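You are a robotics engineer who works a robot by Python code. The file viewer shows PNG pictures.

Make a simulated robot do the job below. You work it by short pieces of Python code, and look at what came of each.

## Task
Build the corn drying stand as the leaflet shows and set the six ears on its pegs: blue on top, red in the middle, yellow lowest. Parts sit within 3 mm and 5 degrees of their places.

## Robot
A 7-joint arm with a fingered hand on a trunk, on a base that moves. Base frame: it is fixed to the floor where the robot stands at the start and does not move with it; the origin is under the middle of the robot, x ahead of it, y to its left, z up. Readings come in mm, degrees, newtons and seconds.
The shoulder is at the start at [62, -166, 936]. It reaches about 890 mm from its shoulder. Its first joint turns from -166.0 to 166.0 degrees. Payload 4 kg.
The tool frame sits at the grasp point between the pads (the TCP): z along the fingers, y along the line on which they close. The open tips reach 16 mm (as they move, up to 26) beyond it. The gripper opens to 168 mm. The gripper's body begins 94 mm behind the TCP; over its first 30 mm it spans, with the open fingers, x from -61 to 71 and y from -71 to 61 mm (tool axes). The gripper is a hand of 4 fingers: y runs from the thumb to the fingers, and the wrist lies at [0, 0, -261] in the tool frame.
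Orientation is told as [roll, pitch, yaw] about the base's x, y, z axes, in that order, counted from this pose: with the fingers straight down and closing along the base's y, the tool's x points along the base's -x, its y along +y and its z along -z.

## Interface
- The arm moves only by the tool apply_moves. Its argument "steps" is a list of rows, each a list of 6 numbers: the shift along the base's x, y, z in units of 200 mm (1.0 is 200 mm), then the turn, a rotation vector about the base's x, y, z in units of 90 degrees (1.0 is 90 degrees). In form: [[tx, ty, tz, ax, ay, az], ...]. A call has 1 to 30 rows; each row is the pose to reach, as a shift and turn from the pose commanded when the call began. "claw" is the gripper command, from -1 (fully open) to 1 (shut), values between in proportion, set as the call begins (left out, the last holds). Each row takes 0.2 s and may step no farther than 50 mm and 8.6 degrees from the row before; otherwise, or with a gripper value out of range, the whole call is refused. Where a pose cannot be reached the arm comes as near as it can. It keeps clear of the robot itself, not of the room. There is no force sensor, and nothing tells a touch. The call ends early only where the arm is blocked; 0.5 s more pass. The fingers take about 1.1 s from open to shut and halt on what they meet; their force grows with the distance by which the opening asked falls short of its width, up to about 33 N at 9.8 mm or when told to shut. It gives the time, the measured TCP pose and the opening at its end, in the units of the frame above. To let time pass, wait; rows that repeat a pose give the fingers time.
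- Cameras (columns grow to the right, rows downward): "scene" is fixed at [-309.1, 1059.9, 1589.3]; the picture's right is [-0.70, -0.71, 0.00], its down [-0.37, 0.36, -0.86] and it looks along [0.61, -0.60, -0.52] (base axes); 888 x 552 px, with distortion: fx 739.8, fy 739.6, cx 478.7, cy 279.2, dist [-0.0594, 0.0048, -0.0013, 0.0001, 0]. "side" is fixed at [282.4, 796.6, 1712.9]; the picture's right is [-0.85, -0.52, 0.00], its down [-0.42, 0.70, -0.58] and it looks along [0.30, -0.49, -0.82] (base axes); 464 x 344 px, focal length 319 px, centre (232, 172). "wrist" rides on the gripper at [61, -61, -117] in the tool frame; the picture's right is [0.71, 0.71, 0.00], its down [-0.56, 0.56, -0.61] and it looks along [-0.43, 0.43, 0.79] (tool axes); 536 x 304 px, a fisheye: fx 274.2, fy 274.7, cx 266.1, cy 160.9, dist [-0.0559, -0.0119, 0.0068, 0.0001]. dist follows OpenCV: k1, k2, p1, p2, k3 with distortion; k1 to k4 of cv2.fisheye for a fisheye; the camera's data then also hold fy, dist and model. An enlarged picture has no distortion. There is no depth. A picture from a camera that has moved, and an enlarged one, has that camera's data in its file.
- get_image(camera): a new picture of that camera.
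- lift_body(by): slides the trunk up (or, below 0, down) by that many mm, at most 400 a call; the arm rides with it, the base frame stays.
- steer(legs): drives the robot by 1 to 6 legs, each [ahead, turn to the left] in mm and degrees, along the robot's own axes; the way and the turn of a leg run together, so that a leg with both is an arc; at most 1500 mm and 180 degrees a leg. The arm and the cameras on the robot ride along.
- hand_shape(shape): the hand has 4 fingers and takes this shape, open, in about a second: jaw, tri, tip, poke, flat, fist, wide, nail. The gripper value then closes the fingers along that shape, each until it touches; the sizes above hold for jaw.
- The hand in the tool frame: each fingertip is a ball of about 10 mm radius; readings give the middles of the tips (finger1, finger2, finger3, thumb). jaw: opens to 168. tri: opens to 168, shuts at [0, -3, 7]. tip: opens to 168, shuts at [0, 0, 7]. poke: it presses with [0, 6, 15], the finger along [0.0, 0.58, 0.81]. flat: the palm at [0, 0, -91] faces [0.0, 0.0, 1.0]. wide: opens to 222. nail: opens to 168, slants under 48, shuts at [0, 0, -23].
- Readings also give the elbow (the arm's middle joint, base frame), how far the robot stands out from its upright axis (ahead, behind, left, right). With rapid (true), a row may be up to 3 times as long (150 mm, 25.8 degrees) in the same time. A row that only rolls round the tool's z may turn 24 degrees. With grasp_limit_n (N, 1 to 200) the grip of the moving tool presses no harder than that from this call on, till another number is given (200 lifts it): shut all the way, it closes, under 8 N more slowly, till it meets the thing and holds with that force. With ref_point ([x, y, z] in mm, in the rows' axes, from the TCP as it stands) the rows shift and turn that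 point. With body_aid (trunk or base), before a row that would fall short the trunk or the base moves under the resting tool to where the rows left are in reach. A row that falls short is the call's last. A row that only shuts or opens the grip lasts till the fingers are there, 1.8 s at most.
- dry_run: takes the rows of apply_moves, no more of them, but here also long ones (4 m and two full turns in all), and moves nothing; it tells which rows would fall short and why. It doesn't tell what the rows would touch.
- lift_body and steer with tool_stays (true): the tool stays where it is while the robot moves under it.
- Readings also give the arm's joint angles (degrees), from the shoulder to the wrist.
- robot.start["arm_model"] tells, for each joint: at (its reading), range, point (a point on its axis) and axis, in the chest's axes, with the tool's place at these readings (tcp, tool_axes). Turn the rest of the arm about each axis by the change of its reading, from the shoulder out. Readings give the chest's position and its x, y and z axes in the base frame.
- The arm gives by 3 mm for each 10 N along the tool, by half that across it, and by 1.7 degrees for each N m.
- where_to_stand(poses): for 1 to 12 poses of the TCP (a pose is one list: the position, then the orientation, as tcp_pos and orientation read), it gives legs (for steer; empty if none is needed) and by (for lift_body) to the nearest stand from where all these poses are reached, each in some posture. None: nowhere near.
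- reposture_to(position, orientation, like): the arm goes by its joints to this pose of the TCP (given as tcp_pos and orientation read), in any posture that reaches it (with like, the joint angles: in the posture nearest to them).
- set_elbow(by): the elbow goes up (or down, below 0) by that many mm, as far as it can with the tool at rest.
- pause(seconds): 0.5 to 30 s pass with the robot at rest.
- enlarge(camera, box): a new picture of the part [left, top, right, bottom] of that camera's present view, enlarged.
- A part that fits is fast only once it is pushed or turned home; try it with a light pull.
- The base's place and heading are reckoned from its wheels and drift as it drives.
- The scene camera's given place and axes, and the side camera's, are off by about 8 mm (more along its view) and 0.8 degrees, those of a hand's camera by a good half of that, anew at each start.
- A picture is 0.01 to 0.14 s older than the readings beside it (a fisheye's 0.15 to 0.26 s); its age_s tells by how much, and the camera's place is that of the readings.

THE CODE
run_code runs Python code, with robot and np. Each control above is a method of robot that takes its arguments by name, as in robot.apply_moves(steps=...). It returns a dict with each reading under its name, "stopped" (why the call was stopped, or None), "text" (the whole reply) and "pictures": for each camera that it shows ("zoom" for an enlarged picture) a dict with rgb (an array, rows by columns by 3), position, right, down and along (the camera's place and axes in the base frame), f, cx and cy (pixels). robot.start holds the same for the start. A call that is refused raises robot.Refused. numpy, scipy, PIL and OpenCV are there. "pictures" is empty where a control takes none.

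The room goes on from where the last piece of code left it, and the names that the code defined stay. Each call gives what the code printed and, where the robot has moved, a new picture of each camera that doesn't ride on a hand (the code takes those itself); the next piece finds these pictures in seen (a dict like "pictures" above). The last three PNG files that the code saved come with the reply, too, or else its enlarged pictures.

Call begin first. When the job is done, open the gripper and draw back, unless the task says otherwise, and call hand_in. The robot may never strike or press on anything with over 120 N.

Request:
begin()

```text
The code runs in /workdir/runs/start0.
t: 0.0
tcp_pos: [255.1, -247.8, 978.4]
orientation: [-0.1, 0.0, 0.0]
gripper_width: 168.1
shape: jaw
fingertips: [[92.5, 0.3, 7.1], [-0.6, 93.4, 6.7], [-93.0, 0.0, 7.1], [0.1, -93.0, 6.8]]
joint angles: [89.2, -66.0, -24.8, 127.9, 0.0, 76.9, -113.2]
elbow: [-8.9, -138.1, 1267.6]
trunk travel left (down, up): [-500.0, 90.0]
robot x, y, heading: [-3.5, 0.1, -0.0]
stands out: [360.0, 255.0, 267.0, 354.0]
chest position: [-0.3, 1.2, 1016.0]
chest axes: [[1.0, 0.0, 0.0], [0.0, 1.0, 0.0], [0.0, 0.0, 1.0]]
at 0 s; pictures: scene, side
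```

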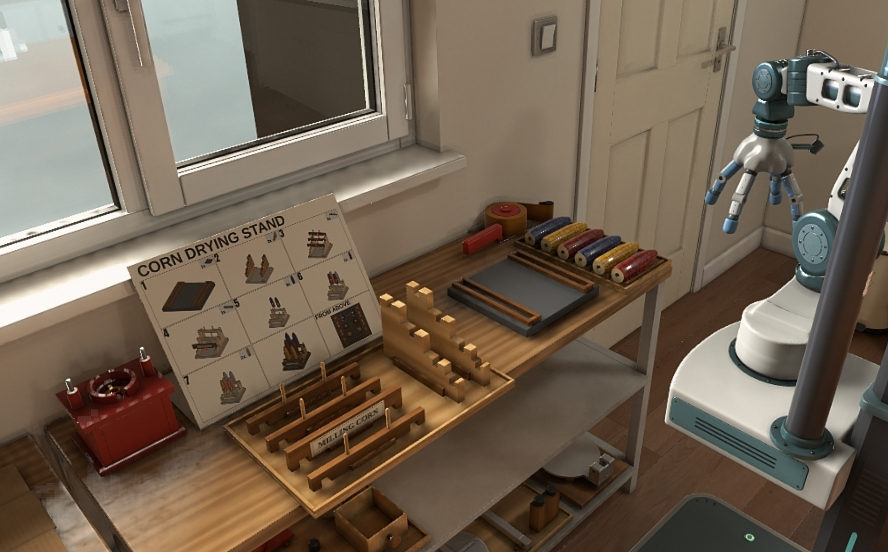

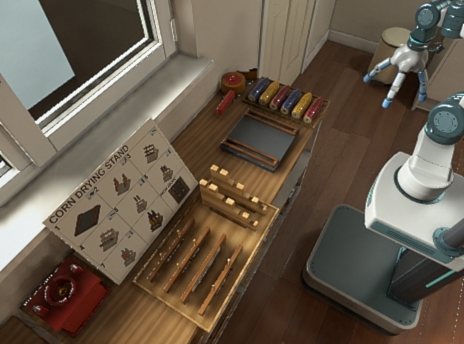

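```python
from PIL import Image
import cv2
print(robot.start.keys())
print(robot.start['arm_model'])
r=robot.enlarge(camera='scene',box=[120,185,400,435])
print(r['text'])
z=r['pictures']['zoom']; print({k:(v if k!='rgb' else v.shape) for k,v in z.items()})
Image.fromarray(z['rgb']).save('a.png')
r=robot.enlarge(camera='scene',box=[215,265,525,525]); Image.fromarray(r['pictures']['zoom']['rgb']).save('b.png')
r=robot.enlarge(camera='scene',box=[435,185,685,345]); Image.fromarray(r['pictures']['zoom']['rgb']).save('c.png')
```

```text
dict_keys(['stopped', 'text', 't', 'tcp_pos', 'orientation', 'gripper_width', 'shape', 'fingertips', 'joint angles', 'elbow', 'trunk travel left (down, up)', 'robot x, y, heading', 'stands out', 'chest position', 'chest axes', 'pictures', 'arm_model'])
{'at': [89.19, -66.01, -24.82, 127.95, -0.02, 76.86, -113.16], 'range': [[-164.0, 164.0], [-135.0, 135.0], [-84.0, 118.0], [2.0, 147.0], [-84.0, 84.0], [-115.0, 115.0], [-172.0, 172.0]], 'point': [[60.0, 0.0, -159.7], [62.4, -165.9, -79.7], [62.4, -165.9, 0.1], [-8.8, -135.5, 253.2], [188.1, -219.7, 240.2], [255.1, -248.4, 223.1], [255.1, -248.4, 153.1]], 'axis': [[0.0, 0.0, -1.0], [0.0, 0.0, -1.0], [0.3935, 0.9193, -0.0001], [0.3935, 0.9193, -0.0001], [-0.2089, 0.0894, -0.9738], [0.3933, 0.9194, 0.0], [0.0, 0.0, -1.0]], 'slides': [False, False, False, False, False, False, False], 'tcp': [255.2, -248.4, -37.6], 'tool_axes': [[-1.0, -0.0001, 0.0], [-0.0001, 1.0, 0.0], [0.0, 0.0, -1.0]]}
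2.16 times; it has an f, cx and cy of its own
{'position': array([-309.1, 1059.9, 1589.3]), 'right': array([-0.7016, -0.7126,  0.    ]), 'down': array([-0.3676,  0.362 , -0.8566]), 'along': array([ 0.6104, -0.601 , -0.5159]), 'f': 1598.2, 'cx': 923.4, 'cy': 206.0, 'age_s': 0.119, 'rgb': (549, 888, 3)}
at 0 s; pictures: a.png, b.png, c.png
```

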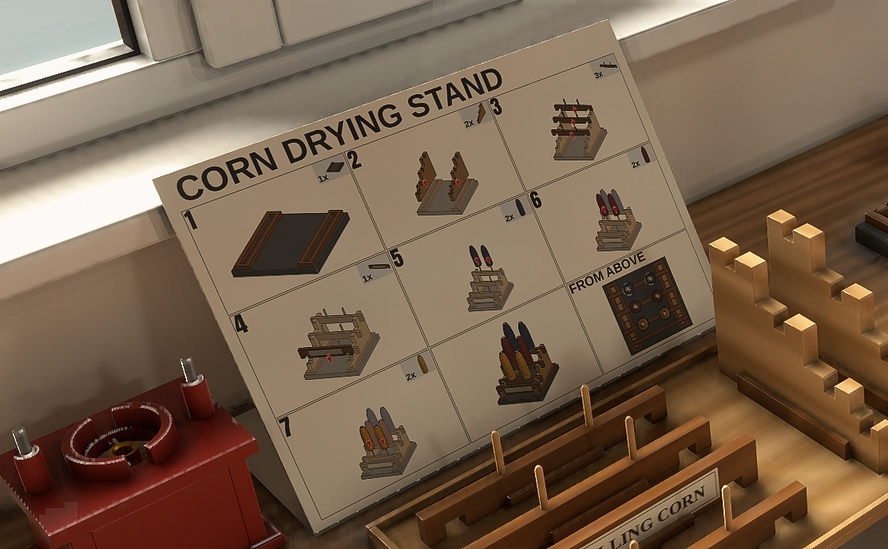

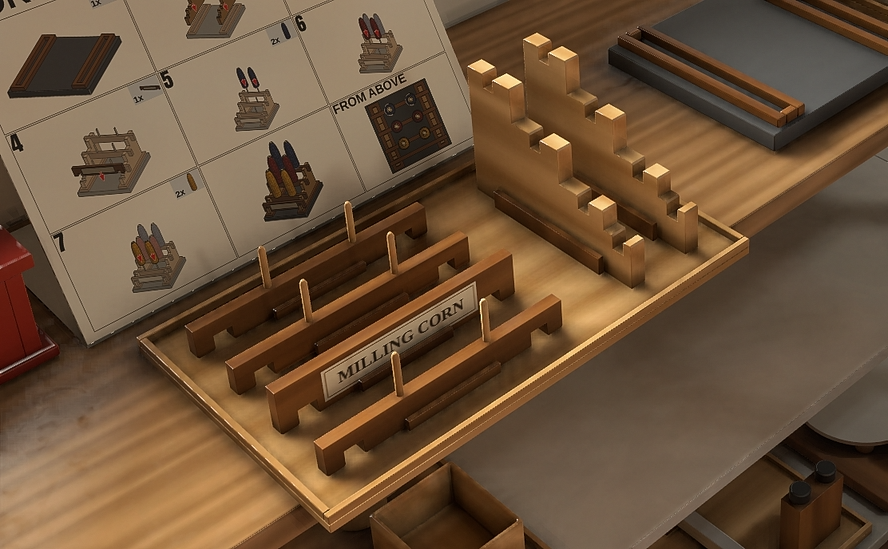

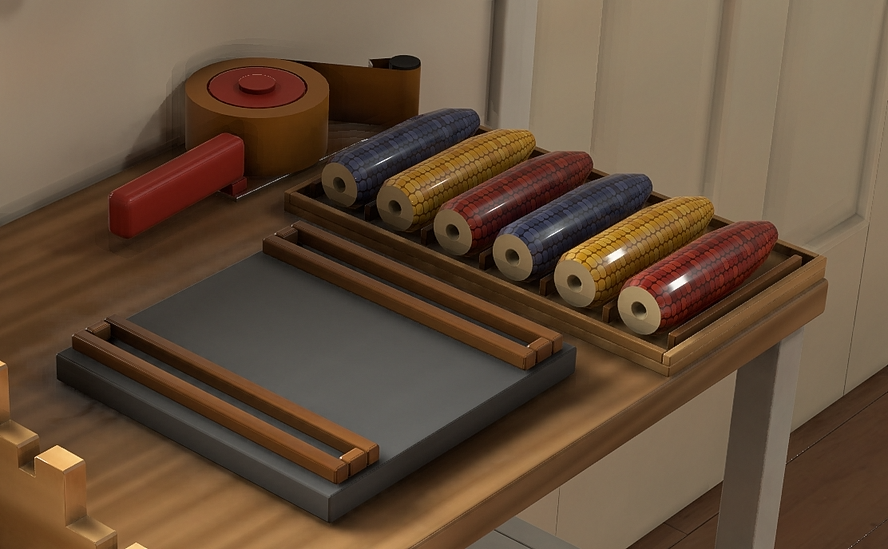

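```python
def zoom(cam,box,name=None):
    r=robot.enlarge(camera=cam,box=box); z=r['pictures']['zoom']
    if name: Image.fromarray(z['rgb']).save(name)
    return z
zoom('scene',[215,205,363,297],'a.png')
zoom('scene',[160,295,308,420],'b.png')
zoom('scene',[250,270,398,380],'c.png')
```

```text
at 0 s; pictures: a.png, b.png, c.png
```

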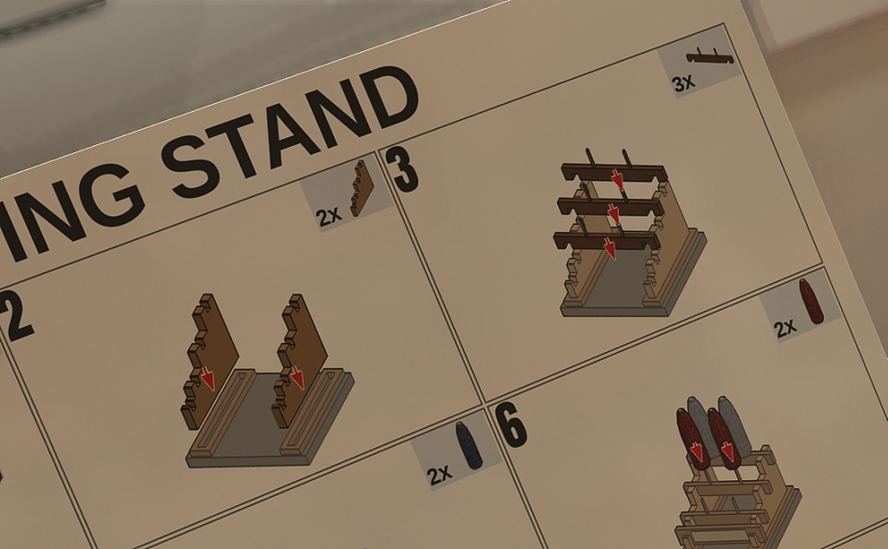

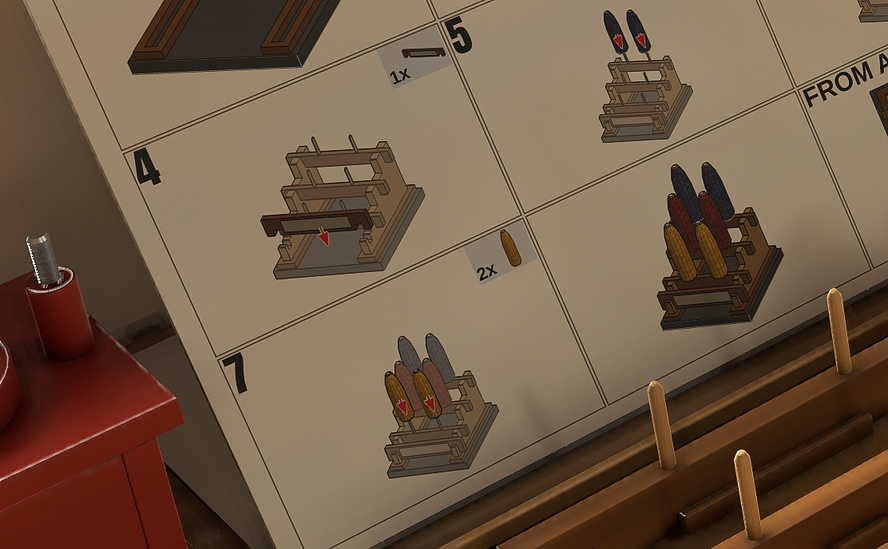

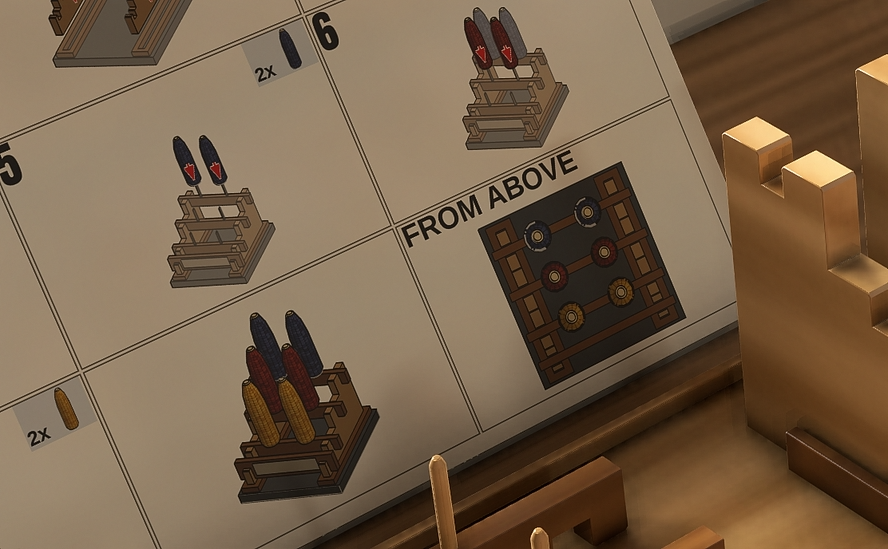

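```python
print({k:(v if k!='rgb' else v.shape) for k,v in robot.start['pictures']['scene'].items()})
print({k:(v if k!='rgb' else v.shape) for k,v in robot.start['pictures']['side'].items()})
zs1=zoom('side',[120,150,300,340],'a.png')
zs2=zoom('side',[205,60,345,180],'b.png')
r=robot.get_image(camera='wrist'); w=r['pictures']['wrist']; print({k:(v if k!='rgb' else v.shape) for k,v in w.items()})
Image.fromarray(w['rgb']).save('c.png')
print(zs1['f'],zs1['cx'],zs1['cy'],zs2['f'],zs2['cx'],zs2['cy'])
```

```text
{'position': array([-309.1, 1059.9, 1589.3]), 'right': array([-0.7016, -0.7126,  0.    ]), 'down': array([-0.3676,  0.362 , -0.8566]), 'along': array([ 0.6104, -0.601 , -0.5159]), 'f': 739.8, 'cx': 478.7, 'cy': 279.2, 'fy': 739.6, 'dist': array([-0.0594,  0.0048, -0.0013,  0.0001,  0.    ]), 'model': 'radial', 'age_s': 0.119, 'rgb': (552, 888, 3)}
{'position': array([ 282.4,  796.6, 1712.9]), 'right': array([-0.8546, -0.5193,  0.    ]), 'down': array([-0.4242,  0.6981, -0.5768]), 'along': array([ 0.2995, -0.4929, -0.8169]), 'f': 319.1, 'cx': 232.0, 'cy': 172.0, 'age_s': 0.125, 'rgb': (344, 464, 3)}
{'position': array([ 194.4, -307.8, 1095.2]), 'right': array([-7.067e-01,  7.075e-01,  7.000e-04]), 'down': array([0.558 , 0.5569, 0.6152]), 'along': array([ 0.4349,  0.4351, -0.7884]), 'f': 274.2, 'cx': 266.1, 'cy': 160.9, 'fy': 274.7, 'dist': array([-0.0559, -0.0119,  0.0068,  0.0001]), 'model': 'fisheye', 'age_s': 0.185, 'rgb': (304, 536, 3)}
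577.7 271.8 39.8 914.7 108.7 321.1
at 0 s; pictures: a.png, b.png, c.png
```

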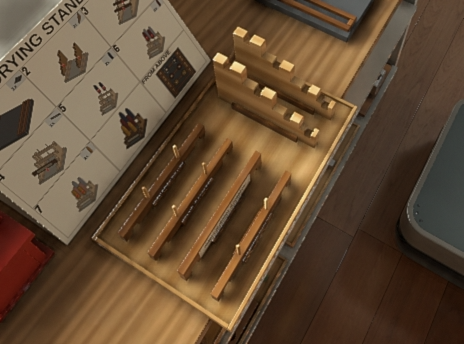

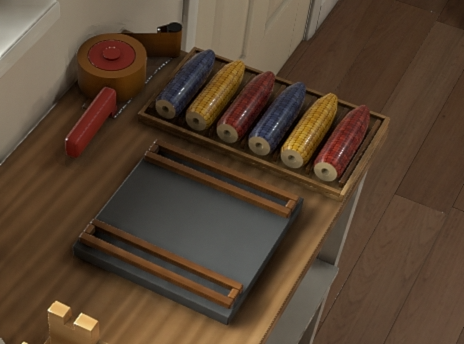

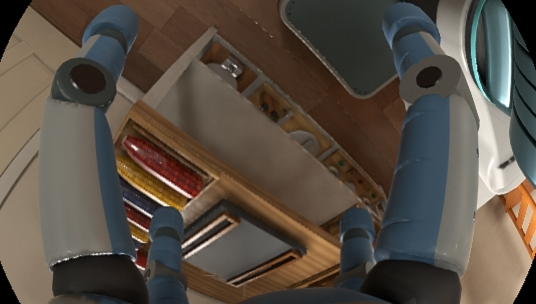

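```python
from scipy.spatial.transform import Rotation as Rot
from scipy.optimize import least_squares
np.set_printoptions(precision=2,suppress=True,linewidth=150)
def camR(c): return np.array([c['right'],c['down'],c['along']]).T
def ray(c,uv):
    u,v=uv; fy=c.get('fy',c['f'])
    K=np.array([[c['f'],0,c['cx']],[0,fy,c['cy']],[0,0,1.]])
    m=c.get('model')
    if m=='fisheye':
        x,y=cv2.fisheye.undistortPoints(np.array([[[u,v]]],float),K,np.array(c['dist'],float))[0,0]
    elif m=='radial':
        x,y=cv2.undistortPoints(np.array([[[u,v]]],float),K,np.array(c['dist'],float))[0,0]
    else: x,y=(u-c['cx'])/c['f'],(v-c['cy'])/fy
    d=camR(c)@np.array([x,y,1.]); return np.array(c['position'],float),d/np.linalg.norm(d)
def proj(c,P):
    P=np.atleast_2d(np.array(P,float)); q=(P-c['position'])@camR(c); fy=c.get('fy',c['f'])
    m=c.get('model')
    if m=='fisheye':
        r=np.hypot(q[:,0],q[:,1]); th=np.arctan2(r,q[:,2]); k=c['dist']
        td=th*(1+k[0]*th**2+k[1]*th**4+k[2]*th**6+k[3]*th**8); x=q[:,0]/np.maximum(r,1e-9)*td; y=q[:,1]/np.maximum(r,1e-9)*td
    else:
        x=q[:,0]/q[:,2]; y=q[:,1]/q[:,2]
        if m=='radial':
            k=c['dist']; r2=x*x+y*y; s=1+k[0]*r2+k[1]*r2*r2+k[4]*r2**3
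            x,y=x*s+2*k[2]*x*y+k[3]*(r2+2*x*x), y*s+k[2]*(r2+2*y*y)+2*k[3]*x*y
    return np.stack([c['f']*x+c['cx'],fy*y+c['cy']],1)
def tri(*obs):
    A=np.zeros((3,3));b=np.zeros(3);rs=[]
    for c,uv in obs:
        o,d=ray(c,uv); M=np.eye(3)-np.outer(d,d); A+=M;b+=M@o; rs.append((o,M))
    P=np.linalg.solve(A,b); return P,np.array([np.linalg.norm(M@(P-o)) for o,M in rs])
def onz(c,uv,z):
    o,d=ray(c,uv); return o+d*(z-o[2])/d[2]
zb=zoom('scene',[215,265,525,525]); zc=zoom('scene',[435,185,685,345])
for n,a,b in [('base c1',(329,499),(228,311)),('base c2',(577,347),(303,199)),('base c3',(56,355),(74,245)),('ear6 hole',(639,309),(325,172)),('ear1 hole',(340,184),(166,109)),('tray corner',(668,354),(343,188))]:
    print(n,*tri((zc,a),(zs2,b)))
for n,a,b in [('tray c',(329,517),(229,329)),('tray c',(748,239),(357,106)),('tray c',(138,338),(92,237)),('side top',(481,66),(221,58)),('side top2',(536,40),(240,32)),('peg',(395,353),(237,244)),('peg',(484,299),(267,198)),('peg',(262,248),(143,187)),('peg',(348,203),(174,146))]:
    print(n,*tri((zb,a),(zs1,b)))
```

```text
base c1 [525.1   90.83 698.73] [4.87 4.87]
base c2 [ 520.69 -147.05  706.54] [2.86 2.86]
base c3 [768.45  97.45 696.67] [2.8 2.8]
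ear6 hole [ 513.22 -205.36  715.46] [3.57 3.57]
ear1 hole [ 792.13 -214.18  702.91] [4.23 4.23]
tray corner [ 481.64 -202.43  697.3 ] [7. 7.]
tray c [417.31 698.92 712.43] [2.98 2.98]
tray c [425.27 240.53 706.83] [1.6 1.6]
tray c [700.66 700.96 701.59] [3.19 3.19]
side top [663.39 349.41 832.97] [0.91 0.91]
side top2 [667.2  280.52 829.76] [0.98 0.98]
peg [467.02 596.83 771.75] [1.81 1.81]
peg [465.7  509.67 773.7 ] [0.42 0.42]
peg [657.2  598.07 764.31] [2.68 2.68]
peg [658.12 510.42 764.11] [1.91 1.91]
at 0 s; pictures: 011_zoom.png, 012_zoom.png
```

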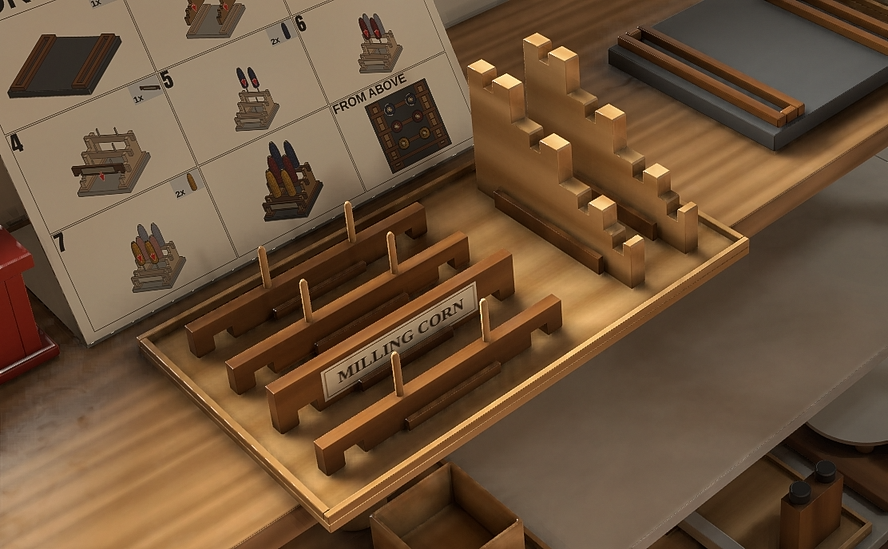

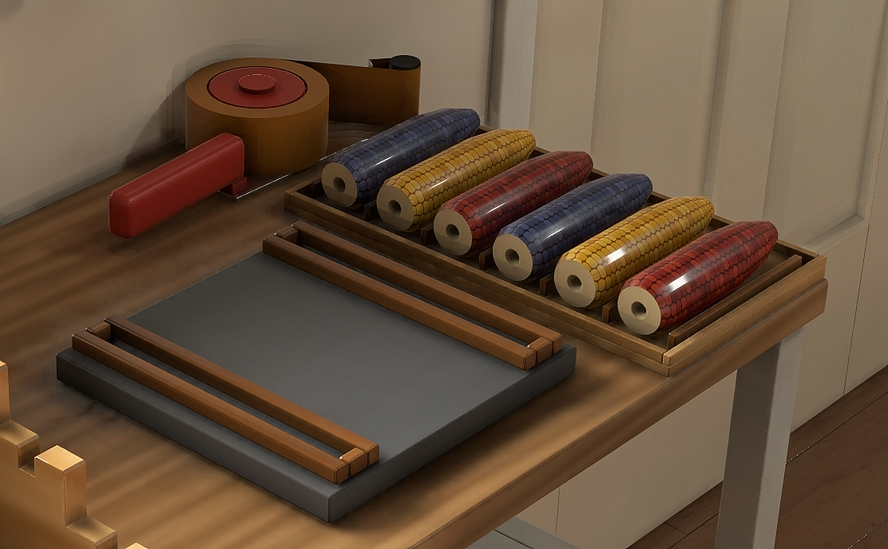

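```python
import time
Z6=[0,0,0,0,0,0]
ims=[]
for s in ['tri','tip','nail']:
    r=robot.hand_shape(shape=s); print(s,r['gripper_width'],r['fingertips'])
    for c in [0,0.4,0.6,0.8]:
        r=robot.apply_moves(steps=[Z6],claw=c); print('  ',c,r['gripper_width'],r['fingertips'])
        if c==0.4:
            ims.append(zoom('scene',[660,90,860,250])['rgb'])
print(r['text'])
Image.fromarray(np.hstack([i[:,150:750] for i in ims])).save('a.png')
```

```text
tri 168.1 [[92.5, 0.3, 7.1], [-0.6, 93.4, 6.7], [-93.0, 0.0, 7.1], [0.1, -93.0, 6.8]]
   0 83.6 [[51.2, 0.6, 6.2], [0.8, 50.9, 6.1], [-51.7, -0.4, 6.4], [0.6, -50.6, 6.2]]
   0.4 49.1 [[33.1, -0.3, 5.4], [0.0, 33.1, 6.4], [-33.7, -0.5, 5.3], [0.0, -34.3, 6.1]]
   0.6 33.7 [[18.4, -0.3, 2.2], [0.1, 18.3, 2.6], [-18.2, 0.2, 2.7], [0.7, -22.9, 3.7]]
   0.8 18.6 [[10.5, 0.3, 2.4], [-0.2, 10.4, 1.8], [-9.8, -0.6, 2.5], [-1.1, -11.3, 2.7]]
tip 168.0 [[120.7, 0.2, -10.0], [0.0, 92.2, 8.2], [-120.6, -0.6, -10.4], [0.4, -91.6, 8.0]]
   0 79.7 [[123.3, 0.1, -11.6], [0.6, 49.1, 6.3], [-122.4, -0.5, -12.1], [-0.8, -49.0, 5.9]]
   0.4 48.0 [[123.8, 0.1, -11.7], [0.6, 31.8, 5.8], [-124.2, -0.1, -12.7], [0.2, -33.0, 5.6]]
   0.6 30.8 [[122.2, 0.5, -11.0], [0.1, 17.2, 4.3], [-121.2, 0.2, -11.2], [-0.3, -21.5, 4.3]]
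   0.8 17.2 [[120.9, -0.2, -10.8], [-0.1, 11.2, 3.5], [-120.1, -0.1, -10.7], [-0.1, -15.2, 5.0]]
nail 166.9 [[123.7, 0.0, -12.3], [-0.2, 91.8, 8.0], [-123.8, -0.5, -13.4], [0.6, -92.5, 7.3]]
   0 82.6 [[123.7, 0.0, -12.3], [0.5, 50.2, 6.6], [-123.8, -0.5, -13.4], [-0.2, -51.0, 5.7]]
   0.4 32.6 [[118.7, 0.0, -7.7], [0.1, 25.0, -22.2], [-118.1, -0.1, -8.0], [0.7, -30.0, -19.5]]
   0.6 33.3 [[122.3, 0.0, -12.0], [-0.5, 25.3, -25.0], [-123.4, 0.5, -12.1], [0.5, -26.1, -24.6]]
   0.8 17.0 [[124.0, 0.1, -11.9], [-0.2, 17.1, -24.0], [-123.4, 0.5, -12.1], [-0.1, -18.2, -23.9]]
t: 20.4
tcp_pos: [255.1, -247.8, 978.4]
orientation: [-0.1, 0.0, 0.0]
gripper_width: 17.0
shape: nail
fingertips: [[124.0, 0.1, -11.9], [-0.2, 17.1, -24.0], [-123.4, 0.5, -12.1], [-0.1, -18.2, -23.9]]
joint angles: [89.2, -66.0, -24.8, 127.9, 0.0, 76.9, -113.2]
elbow: [-8.9, -138.1, 1267.6]
joints allow a turn about the tool's z of: [180.0, -60.0]
trunk travel left (down, up): [-500.0, 90.0]
robot x, y, heading: [-3.5, 0.1, -0.0]
stands out: [392.0, 255.0, 267.0, 337.0]
chest position: [-0.3, 1.1, 1016.0]
chest axes: [[1.0, 0.0, 0.0], [0.0, 1.0, 0.0001], [0.0, -0.0001, 1.0]]
at 20 s; pictures: scene, side, a.png
```

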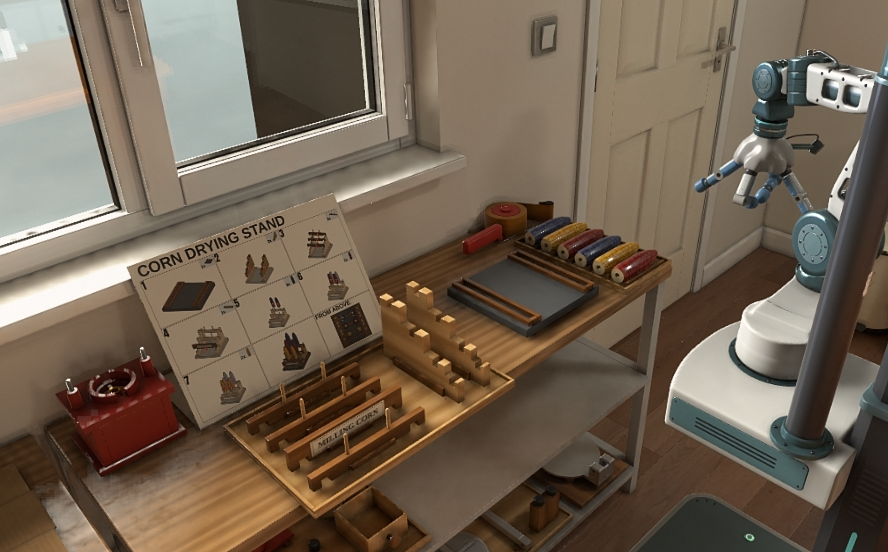

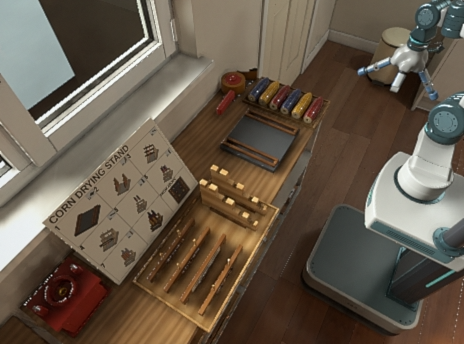

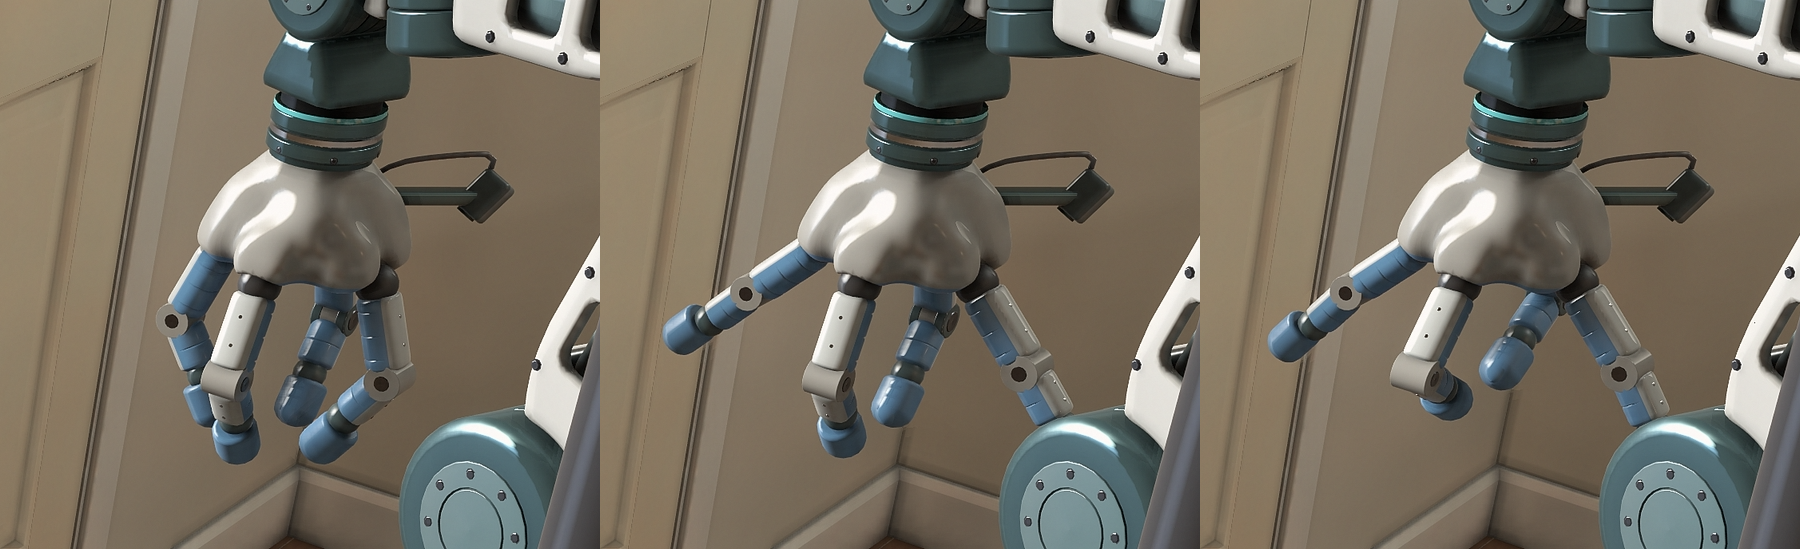

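```python
r=robot.hand_shape(shape='jaw')
for c in [0,0.4,0.6]:
    r=robot.apply_moves(steps=[Z6],claw=c); print('  ',c,r['gripper_width'],r['fingertips'])
AM=robot.start['arm_model']
Q0=np.array(AM['at']); QR=np.array(AM['range']); PT=np.array(AM['point']); AX=np.array(AM['axis']); AX=AX/np.linalg.norm(AX,axis=1)[:,None]
R0=np.array([[-1,0,0],[0,1,0],[0,0,-1.]])
def fk(q,all_=False):
    R=np.eye(3);t=np.zeros(3);pts=[]
    for i in range(7):
        pts.append(R@PT[i]+t)
        Ri=Rot.from_rotvec(AX[i]*np.radians(q[i]-Q0[i])).as_matrix()
        t=R@(PT[i]-Ri@PT[i])+t; R=R@Ri
    p=R@np.array(AM['tcp'])+t
    return (p,R@R0,pts) if all_ else (p,R@R0)
def o2R(o): return Rot.from_euler('xyz',o,degrees=True).as_matrix()@R0
def R2o(R): return Rot.from_matrix(R@R0.T).as_euler('xyz',degrees=True)
def ik(p,R,chest,q0=None,n=12,seed=0):
    rng=np.random.default_rng(seed); sols=[]
    mid=QR.mean(1); half=(QR[:,1]-QR[:,0])/2
    def res(q):
        pp,RR=fk(q); return np.r_[pp+chest-p, Rot.from_matrix(RR@R.T).as_rotvec()*300, 0.3*((q-mid)/half)**3]
    for k in range(n):
        s=q0 if (k==0 and q0 is not None) else mid+half*rng.uniform(-.8,.8,7)
        o=least_squares(res,np.clip(s,QR[:,0]+.1,QR[:,1]-.1),bounds=(QR[:,0],QR[:,1]),max_nfev=80)
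        e=np.linalg.norm(o.fun[:6])
        sols.append((e,np.min(np.minimum(o.x-QR[:,0],QR[:,1]-o.x)),o.x))
    sols.sort(key=lambda s:(s[0]>1,-s[1] if s[0]<=1 else s[0]))
    return sols
print(fk(Q0))
S0=robot.start['pictures']['scene']; D0=robot.start['pictures']['side']
for n,a,b in [('chest FL top',(670,385),(366,205)),('chest FR',(735,325),(400,155))]:
    print(n,*tri((S0,a),(D0,b)))
for uv in [(303,268),(340,208),(400,330)]: print('base',onz(D0,uv,200))
print(robot.where_to_stand(poses=[[657,555,730,0,0,90],[466,555,730,0,0,90],[792,-280,715,0,0,90],[513,-280,715,0,0,90],[700,-25,850,0,0,90]]))
```

```text
0 83.3 [[51.1, 0.2, 6.6], [-0.6, 51.0, 5.9], [-51.3, 0.4, 6.4], [-0.3, -51.3, 7.2]]
   0.4 45.5 [[22.0, -0.1, 1.9], [-0.8, 21.8, 1.9], [-20.4, -0.1, 2.1], [-0.7, -26.1, 3.1]]
   0.6 31.9 [[23.8, 0.5, 6.8], [0.1, 24.3, 6.0], [-24.4, 0.4, 5.3], [-0.5, -25.7, 7.5]]
(array([ 255.2, -248.4,  -37.6]), array([[-1.,  0.,  0.],
       [ 0.,  1.,  0.],
       [ 0.,  0., -1.]]))
chest FL top [172.72 111.53 767.6 ] [3.39 3.39]
chest FR [148.77 -77.03 830.37] [21.2 21.2]
base [254.5 188.  200. ]
base [ 217.91 -215.29  200.  ]
base [-212.25  219.37  200.  ]
{'stopped': None, 'text': 'legs: None\nby: None', 'legs': None, 'by': None, 'pictures': {}}
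at 26 s; pictures: scene, side
```

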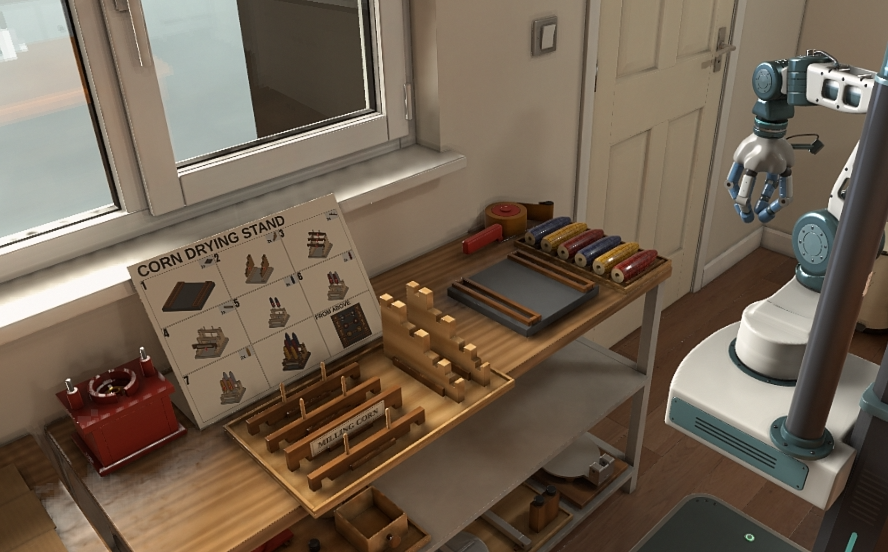

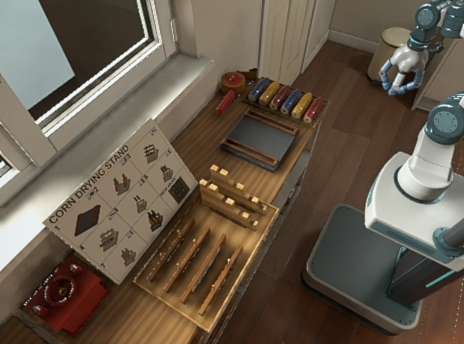

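```python
P={'railfar':[657,555,730,0,0,90],'railnear':[466,555,730,0,0,90],'earfar':[792,-280,715,0,0,90],'earnear':[513,-280,715,0,0,90],'top':[745,-25,850,0,0,90]}
for k,p in P.items(): print(k,robot.where_to_stand(poses=[p])['text'].replace('\n',' '))
print(robot.where_to_stand(poses=[P['railfar'],P['railnear'],P['top']])['text'])
print(robot.where_to_stand(poses=[P['earfar'],P['earnear'],P['top']])['text'])
for ch in [(180,0,1016),(180,80,1016)]:
  for k,p in P.items():
    s=ik(np.array(p[:3]),o2R(p[3:]),np.array(ch),n=5)[0]; print(ch,k,round(s[0],1),round(s[1]),s[2].round())
```

```text
railfar legs: [[0.0, 74.1], [546.0, 0.0], [0.0, -74.1]] by: 0.0
railnear legs: [[0.0, 63.4], [335.4, 0.0], [0.0, -63.4]] by: 0.0
earfar legs: [[0.0, -56.3], [270.4, 0.0], [0.0, 71.3]] by: 0.0
earnear legs: [] by: 0.0
top legs: [[75.0, 0.0], [0.0, 60.0]] by: 0.0
legs: [[0.0, 45.0], [212.1, 0.0], [0.0, 45.0]]
by: 0.0
legs: [[0.0, -45.0], [212.1, 0.0], [0.0, 135.0]]
by: 0.0
(180, 0, 1016) railfar 0.0 44 [ -42.  -15.   69.   46.   -0.   65. -123.]
(180, 0, 1016) railnear 0.0 65 [ -34.  -45.   52.   78.   -0.   50. -101.]
(180, 0, 1016) earfar 0.0 32 [-16.  55.  63.  60.  -0.  57. 140.]
(180, 0, 1016) earnear 0.0 29 [-15.  86.  34. 118.  -0.  28. 109.]
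(180, 0, 1016) top 0.0 14 [-58.  80.  34.  83.  -0.  62. 158.]
(180, 80, 1016) railfar 0.0 51 [ -15.  -45.   59.   64.   -0.   57. -121.]
(180, 80, 1016) railnear 0.0 49 [ -24.  -56.   42.   98.   -0.   40. -100.]
(180, 80, 1016) earfar 0.0 34 [  3.  40.  67.  52.  -0.  61. 138.]
(180, 80, 1016) earnear 0.0 37 [  1.  72.  38. 110.  -0.  32. 107.]
(180, 80, 1016) top 0.0 21 [-41.  70.  32.  88.  -0.  61. 151.]
at 26 s; pictures: scene, side
```

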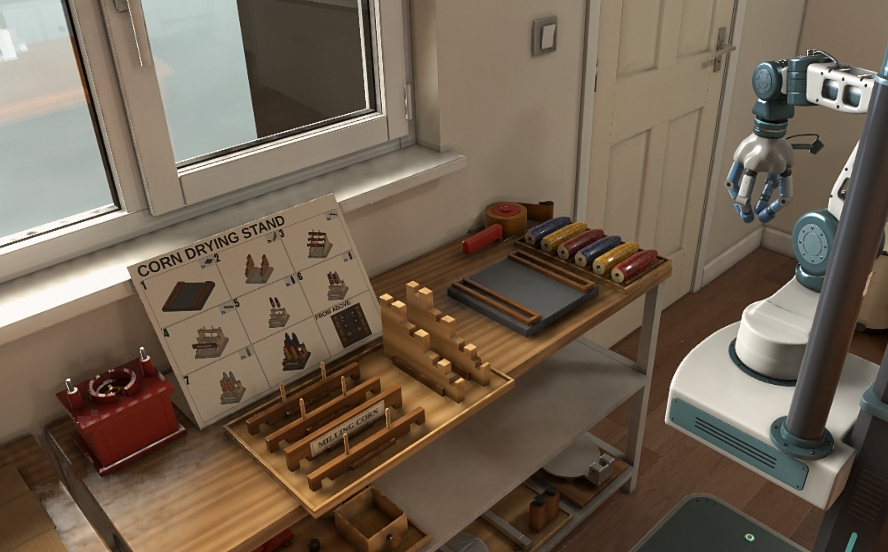

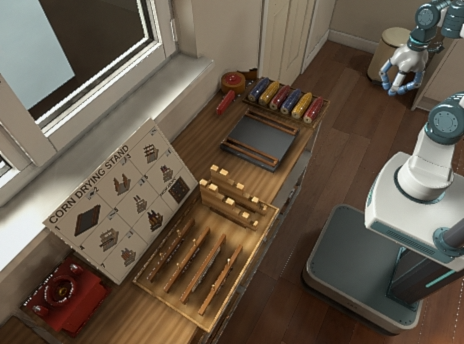

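```python
r=robot.steer(legs=[[0,35],[90,0],[0,-35],[95,0]]); print(r['text'])
```

```text
t: 31.2
tcp_pos: [426.1, -194.4, 978.0]
orientation: [0.0, 0.0, 0.3]
gripper_width: 32.8
shape: jaw
fingertips: [[26.5, -0.3, 7.6], [-0.2, 25.6, 6.9], [-25.9, 0.3, 6.3], [-0.5, -25.7, 7.5]]
joint angles: [89.1, -66.0, -24.8, 128.0, 0.0, 76.9, -113.2]
elbow: [163.5, -83.7, 1267.4]
trunk travel left (down, up): [-500.0, 90.0]
robot x, y, heading: [169.0, 50.6, 0.3]
stands out: [330.0, 263.0, 267.0, 333.0]
chest position: [170.8, 53.1, 1016.5]
chest axes: [[1.0, 0.0051, -0.0005], [-0.0051, 1.0, 0.0001], [0.0005, -0.0001, 1.0]]
at 31 s; pictures: scene, side
```

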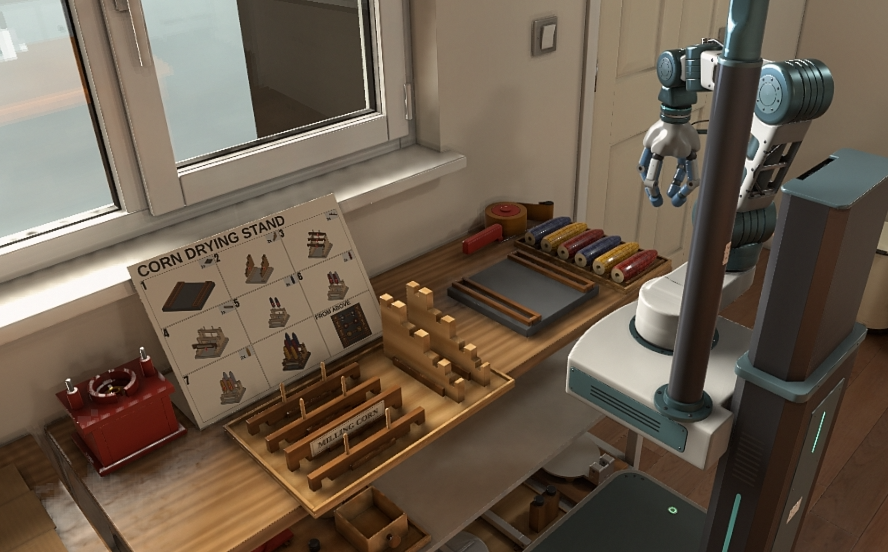

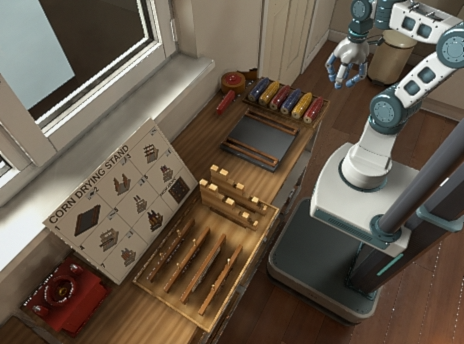

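```python
LAST=r
def pose(r=None):
    r=r or LAST; return np.array(r['tcp_pos'],float),o2R(r['orientation'])
CMD=list(pose())
def rows_to(p,R,step=30,rot=6,frm=None):
    p0,Rc=frm or CMD; dp=np.array(p,float)-p0; rv=Rot.from_matrix(R@Rc.T).as_rotvec(degrees=True)
    n=max(1,int(np.ceil(max(np.linalg.norm(dp)/step,np.linalg.norm(rv)/rot))))
    return [np.r_[dp*k/n/200,rv*k/n/90].tolist() for k in range(1,n+1)]
def goto(p,R=None,step=30,rot=6,claw=None,lim=None,quiet=False,check=True):
    global LAST,CMD
    if R is None: R=CMD[1]
    R=np.array(R,float)
    if R.shape==(3,): R=o2R(R)
    p=np.array(p,float)
    while True:
        rows=rows_to(p,R,step,rot); last=len(rows)<=30; rows=rows[:30]
        if check and (len(rows)>1):
            d=robot.dry_run(steps=rows)
            if 'fall' in d['text'] and 'no row' not in d['text'].lower(): print('DRY',d['text']); raise RuntimeError('dry')
        kw={}
        if claw is not None: kw['claw']=claw
        if lim is not None: kw['grasp_limit_n']=lim
        LAST=robot.apply_moves(steps=rows,**kw)
        e=np.array(rows[-1]); CMD=[CMD[0]+e[:3]*200,Rot.from_rotvec(e[3:]*90,degrees=True).as_matrix()@CMD[1]]
        if LAST['stopped']:
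            print('STOPPED',LAST['text']); CMD=list(pose()); raise RuntimeError('stopped')
        if last: break
    if not quiet: st()
    return LAST
def st():
    pm,Rm=pose()
    print('tcp',pm,'ori',LAST['orientation'],'err',pm-CMD[0],Rot.from_matrix(Rm@CMD[1].T).as_rotvec(degrees=True),'w',LAST['gripper_width'],'q',np.round(LAST['joint angles']))
print(robot.dry_run(steps=rows_to([580,-80,900],o2R([0,0,0])))) 
print(robot.dry_run(steps=rows_to([1180,-80,900],o2R([0,0,0]))))
```

```text
{'stopped': None, 'text': 'every row is in reach\nfingertips at the last pose, as now bent (base frame): [[554.0, -80.0, 893.0], [580.0, -54.0, 893.0], [606.0, -80.0, 893.0], [580.0, -106.0, 893.0]]', 'every row is in reach': '', 'fingertips at the last pose, as now bent (base frame)': [[554.0, -80.0, 893.0], [580.0, -54.0, 893.0], [606.0, -80.0, 893.0], [580.0, -106.0, 893.0]], 'pictures': {}}
{'stopped': None, 'text': "would fall short: row 17, 18, 19, 20, 21, 22, 23, 24, 25, 26 (row 17: the arm can't take that pose from this posture; short by 20.0 mm and 0.0 degrees; no clear posture reaches the last pose from here; it does with the base 300.0 mm ahead and 0.0 to the left; with body_aid the robot looks for a place from which the rows are in reach)\nfingertips at the last pose, as now bent (base frame): [[1154.0, -80.0, 893.0], [1180.0, -54.0, 893.0], [1206.0, -80.0, 893.0], [1180.0, -106.0, 893.0]]", 'would fall short': "row 17, 18, 19, 20, 21, 22, 23, 24, 25, 26 (row 17: the arm can't take that pose from this posture; short by 20.0 mm and 0.0 degrees; no clear posture reaches the last pose from here; it does with the base 300.0 mm ahead and 0.0 to the left; with body_aid the robot looks for a place from which the rows are in reach)", 'fingertips at the last pose, as now bent (base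 frame)': [[1154.0, -80.0, 893.0], [1180.0, -54.0, 893.0], [1206.0, -80.0, 893.0], [1180.0, -106.0, 893.0]], 'pictures': {}}
at 31 s; pictures: scene, side
```

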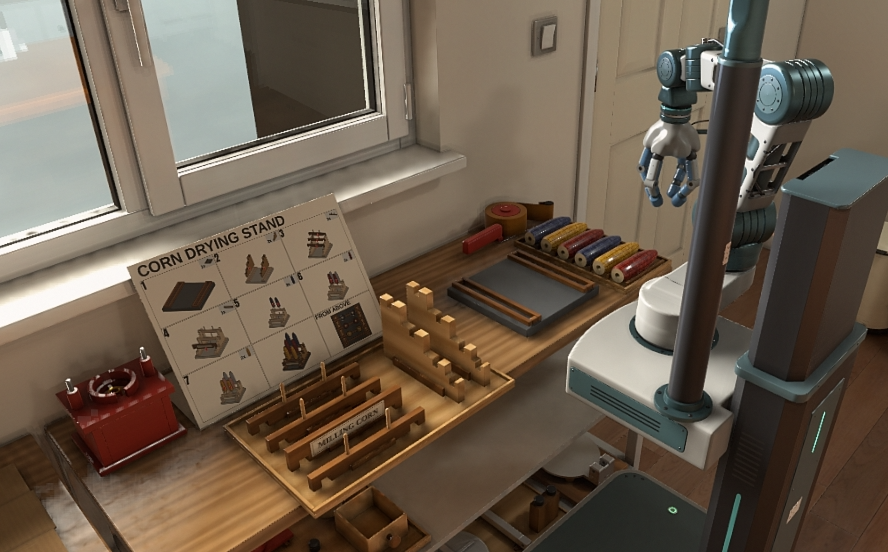

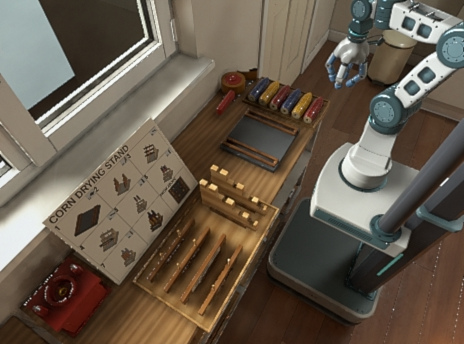

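```python
LAST=robot.hand_shape(shape='tip')
goto([570,-100,860],[0,0,0])
def wr(name=None,box=None):
    if box is None: c=robot.get_image(camera='wrist')['pictures']['wrist']
    else: c=robot.enlarge(camera='wrist',box=box)['pictures']['zoom']
    c=dict(c); c['tcp']=pose()[0]; c['R']=pose()[1]; c['cam']='wrist'
    if name: Image.fromarray(c['rgb']).save(name)
    return c
w=wr('a.png'); w2=wr('b.png',[140,60,400,210]); print({k:v for k,v in w2.items() if k!='rgb'},w2['rgb'].shape)
print((w['position']-w['tcp'])@w['R'], w['R'].T@camR(w))
```

```text
tcp [570.7 -99.9 860.8] ori [0.0, 0.1, 0.3] err [0.7 0.1 0.8] [-0.   0.1  0.3] w 167.3 q [ 66. -65.  -1. 132.   0.  50. -91.]
{'position': array([ 510. , -160.2,  976.2]), 'right': array([-0.71,  0.7 ,  0.  ]), 'down': array([0.56, 0.56, 0.61]), 'along': array([ 0.43,  0.44, -0.79]), 'f': 481.5, 'cx': 258.0, 'cy': 324.1, 'age_s': 0.17, 'tcp': array([570.7, -99.9, 860.8]), 'R': array([[-1.  , -0.01, -0.  ],
       [-0.01,  1.  , -0.  ],
       [ 0.  ,  0.  , -1.  ]]), 'cam': 'wrist'} (536, 536, 3)
[  61.22  -59.98 -115.29] [[ 0.71 -0.56 -0.43]
 [ 0.71  0.56  0.43]
 [-0.   -0.61  0.79]]
at 34 s; pictures: scene, side, a.png, b.png
```

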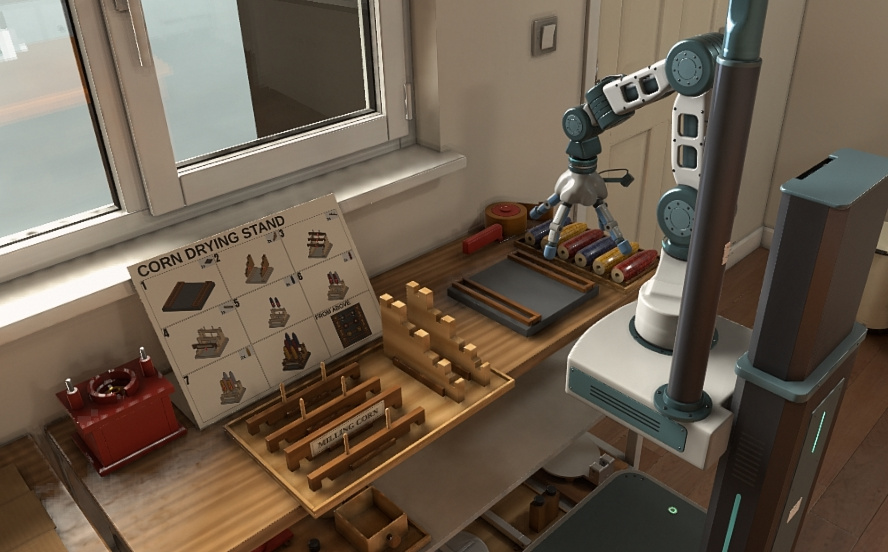

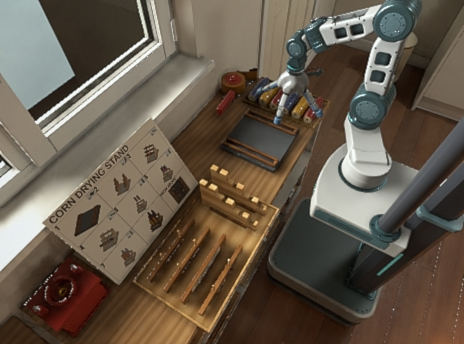

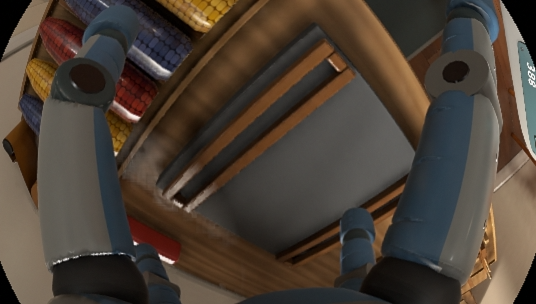

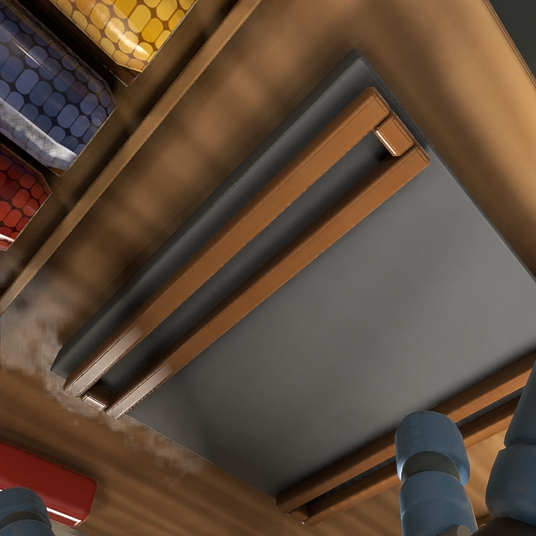

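```python
for n,a,b in [('leaf TL',(128,267),(44,223)),('leaf TR',(332,194),(152,119)),('leaf BL',(200,429),(120,288)),('tape top',(506,209),(234,78)),('tape handle',(465,244),(217,107)),('sill',(465,157),(213,60))]:
    print(n,*tri((S0,a),(D0,b)))
V={}
def snap(k,box=[130,25,402,297]):
    robot.pause(seconds=0.5)
    V[k]=wr(None,box); V[k+'_raw']=wr()
    c=V[k]; print(k,(c['position']-c['tcp'])@c['R'],c['f'])
snap('b0')
for k,p,o in [('b1',[600,-50,860],[0,0,-45]),('b2',[600,30,860],[0,0,-90]),('b3',[650,50,850],[0,0,-135]),('b4',[690,20,860],[0,0,-180]),('b5',[690,-60,860],[0,0,-225])]:
    goto(p,o); snap(k)
def sheet(ims,name,nc=3):
    h=max(i.shape[0] for i in ims); w=max(i.shape[1] for i in ims); nr=-(-len(ims)//nc)
    S=np.zeros((h*nr,w*nc,3),np.uint8)
    for k,i in enumerate(ims): S[k//nc*h:k//nc*h+i.shape[0],k%nc*w:k%nc*w+i.shape[1]]=i
    Image.fromarray(S).save(name)
sheet([V['b%d'%i]['rgb'] for i in range(6)],'a.png')
```

```text
leaf TL [889.26 731.07 960.12] [3.52 3.52]
leaf TR [897.35 294.93 954.4 ] [1.78 1.78]
leaf BL [717.31 737.45 706.3 ] [3.76 3.76]
tape top [ 920.88 -262.4   728.03] [7.08 7.08]
tape handle [907.63 -93.71 687.72] [4.13 4.13]
sill [ 934.82 -122.03  910.02] [3.88 3.88]
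b0 [  61.11  -59.78 -115.19] 428.5
tcp [600.7 -49.9 860.7] ori [-0.1, -0.1, -44.9] err [0.7 0.1 0.7] [-0.14 -0.    0.1 ] w 167.3 q [ 54. -60.  -1. 131.   0.  50. -39.]
b1 [  61.07  -60.27 -116.2 ] 428.5
tcp [599.6  29.  859.7] ori [-0.3, 0.0, -90.0] err [-0.4 -1.  -0.3] [-0.   0.3  0. ] w 167.3 q [ 43. -62.  -3. 133.  -0.  50.  20.]
b2 [  61.7   -60.31 -115.79] 428.5
tcp [649.2  49.4 849.6] ori [-0.1, 0.2, -135.1] err [-0.8 -0.6 -0.4] [ 0.21 -0.07 -0.1 ] w 167.3 q [ 34. -51.   5. 127.  -0.  48.  63.]
b3 [  63.15  -63.31 -114.47] 428.5
tcp [690.5  20.4 861. ] ori [0.0, -0.3, 179.9] err [0.5 0.4 1. ] [ 0.   0.3 -0.1] w 167.3 q [ 32. -42.   9. 119.  -0.  52. 100.]
b4 [  60.38  -62.61 -116.22] 428.5
tcp [691.1 -61.  859.8] ori [-0.2, -0.1, 134.9] err [ 1.1 -1.  -0.2] [ 0.21 -0.07 -0.1 ] w 167.3 q [ 34. -29.   9. 119.  -0.  52. 131.]
b5 [  58.31  -62.24 -115.49] 428.5
at 47 s; pictures: scene, side, a.png
```

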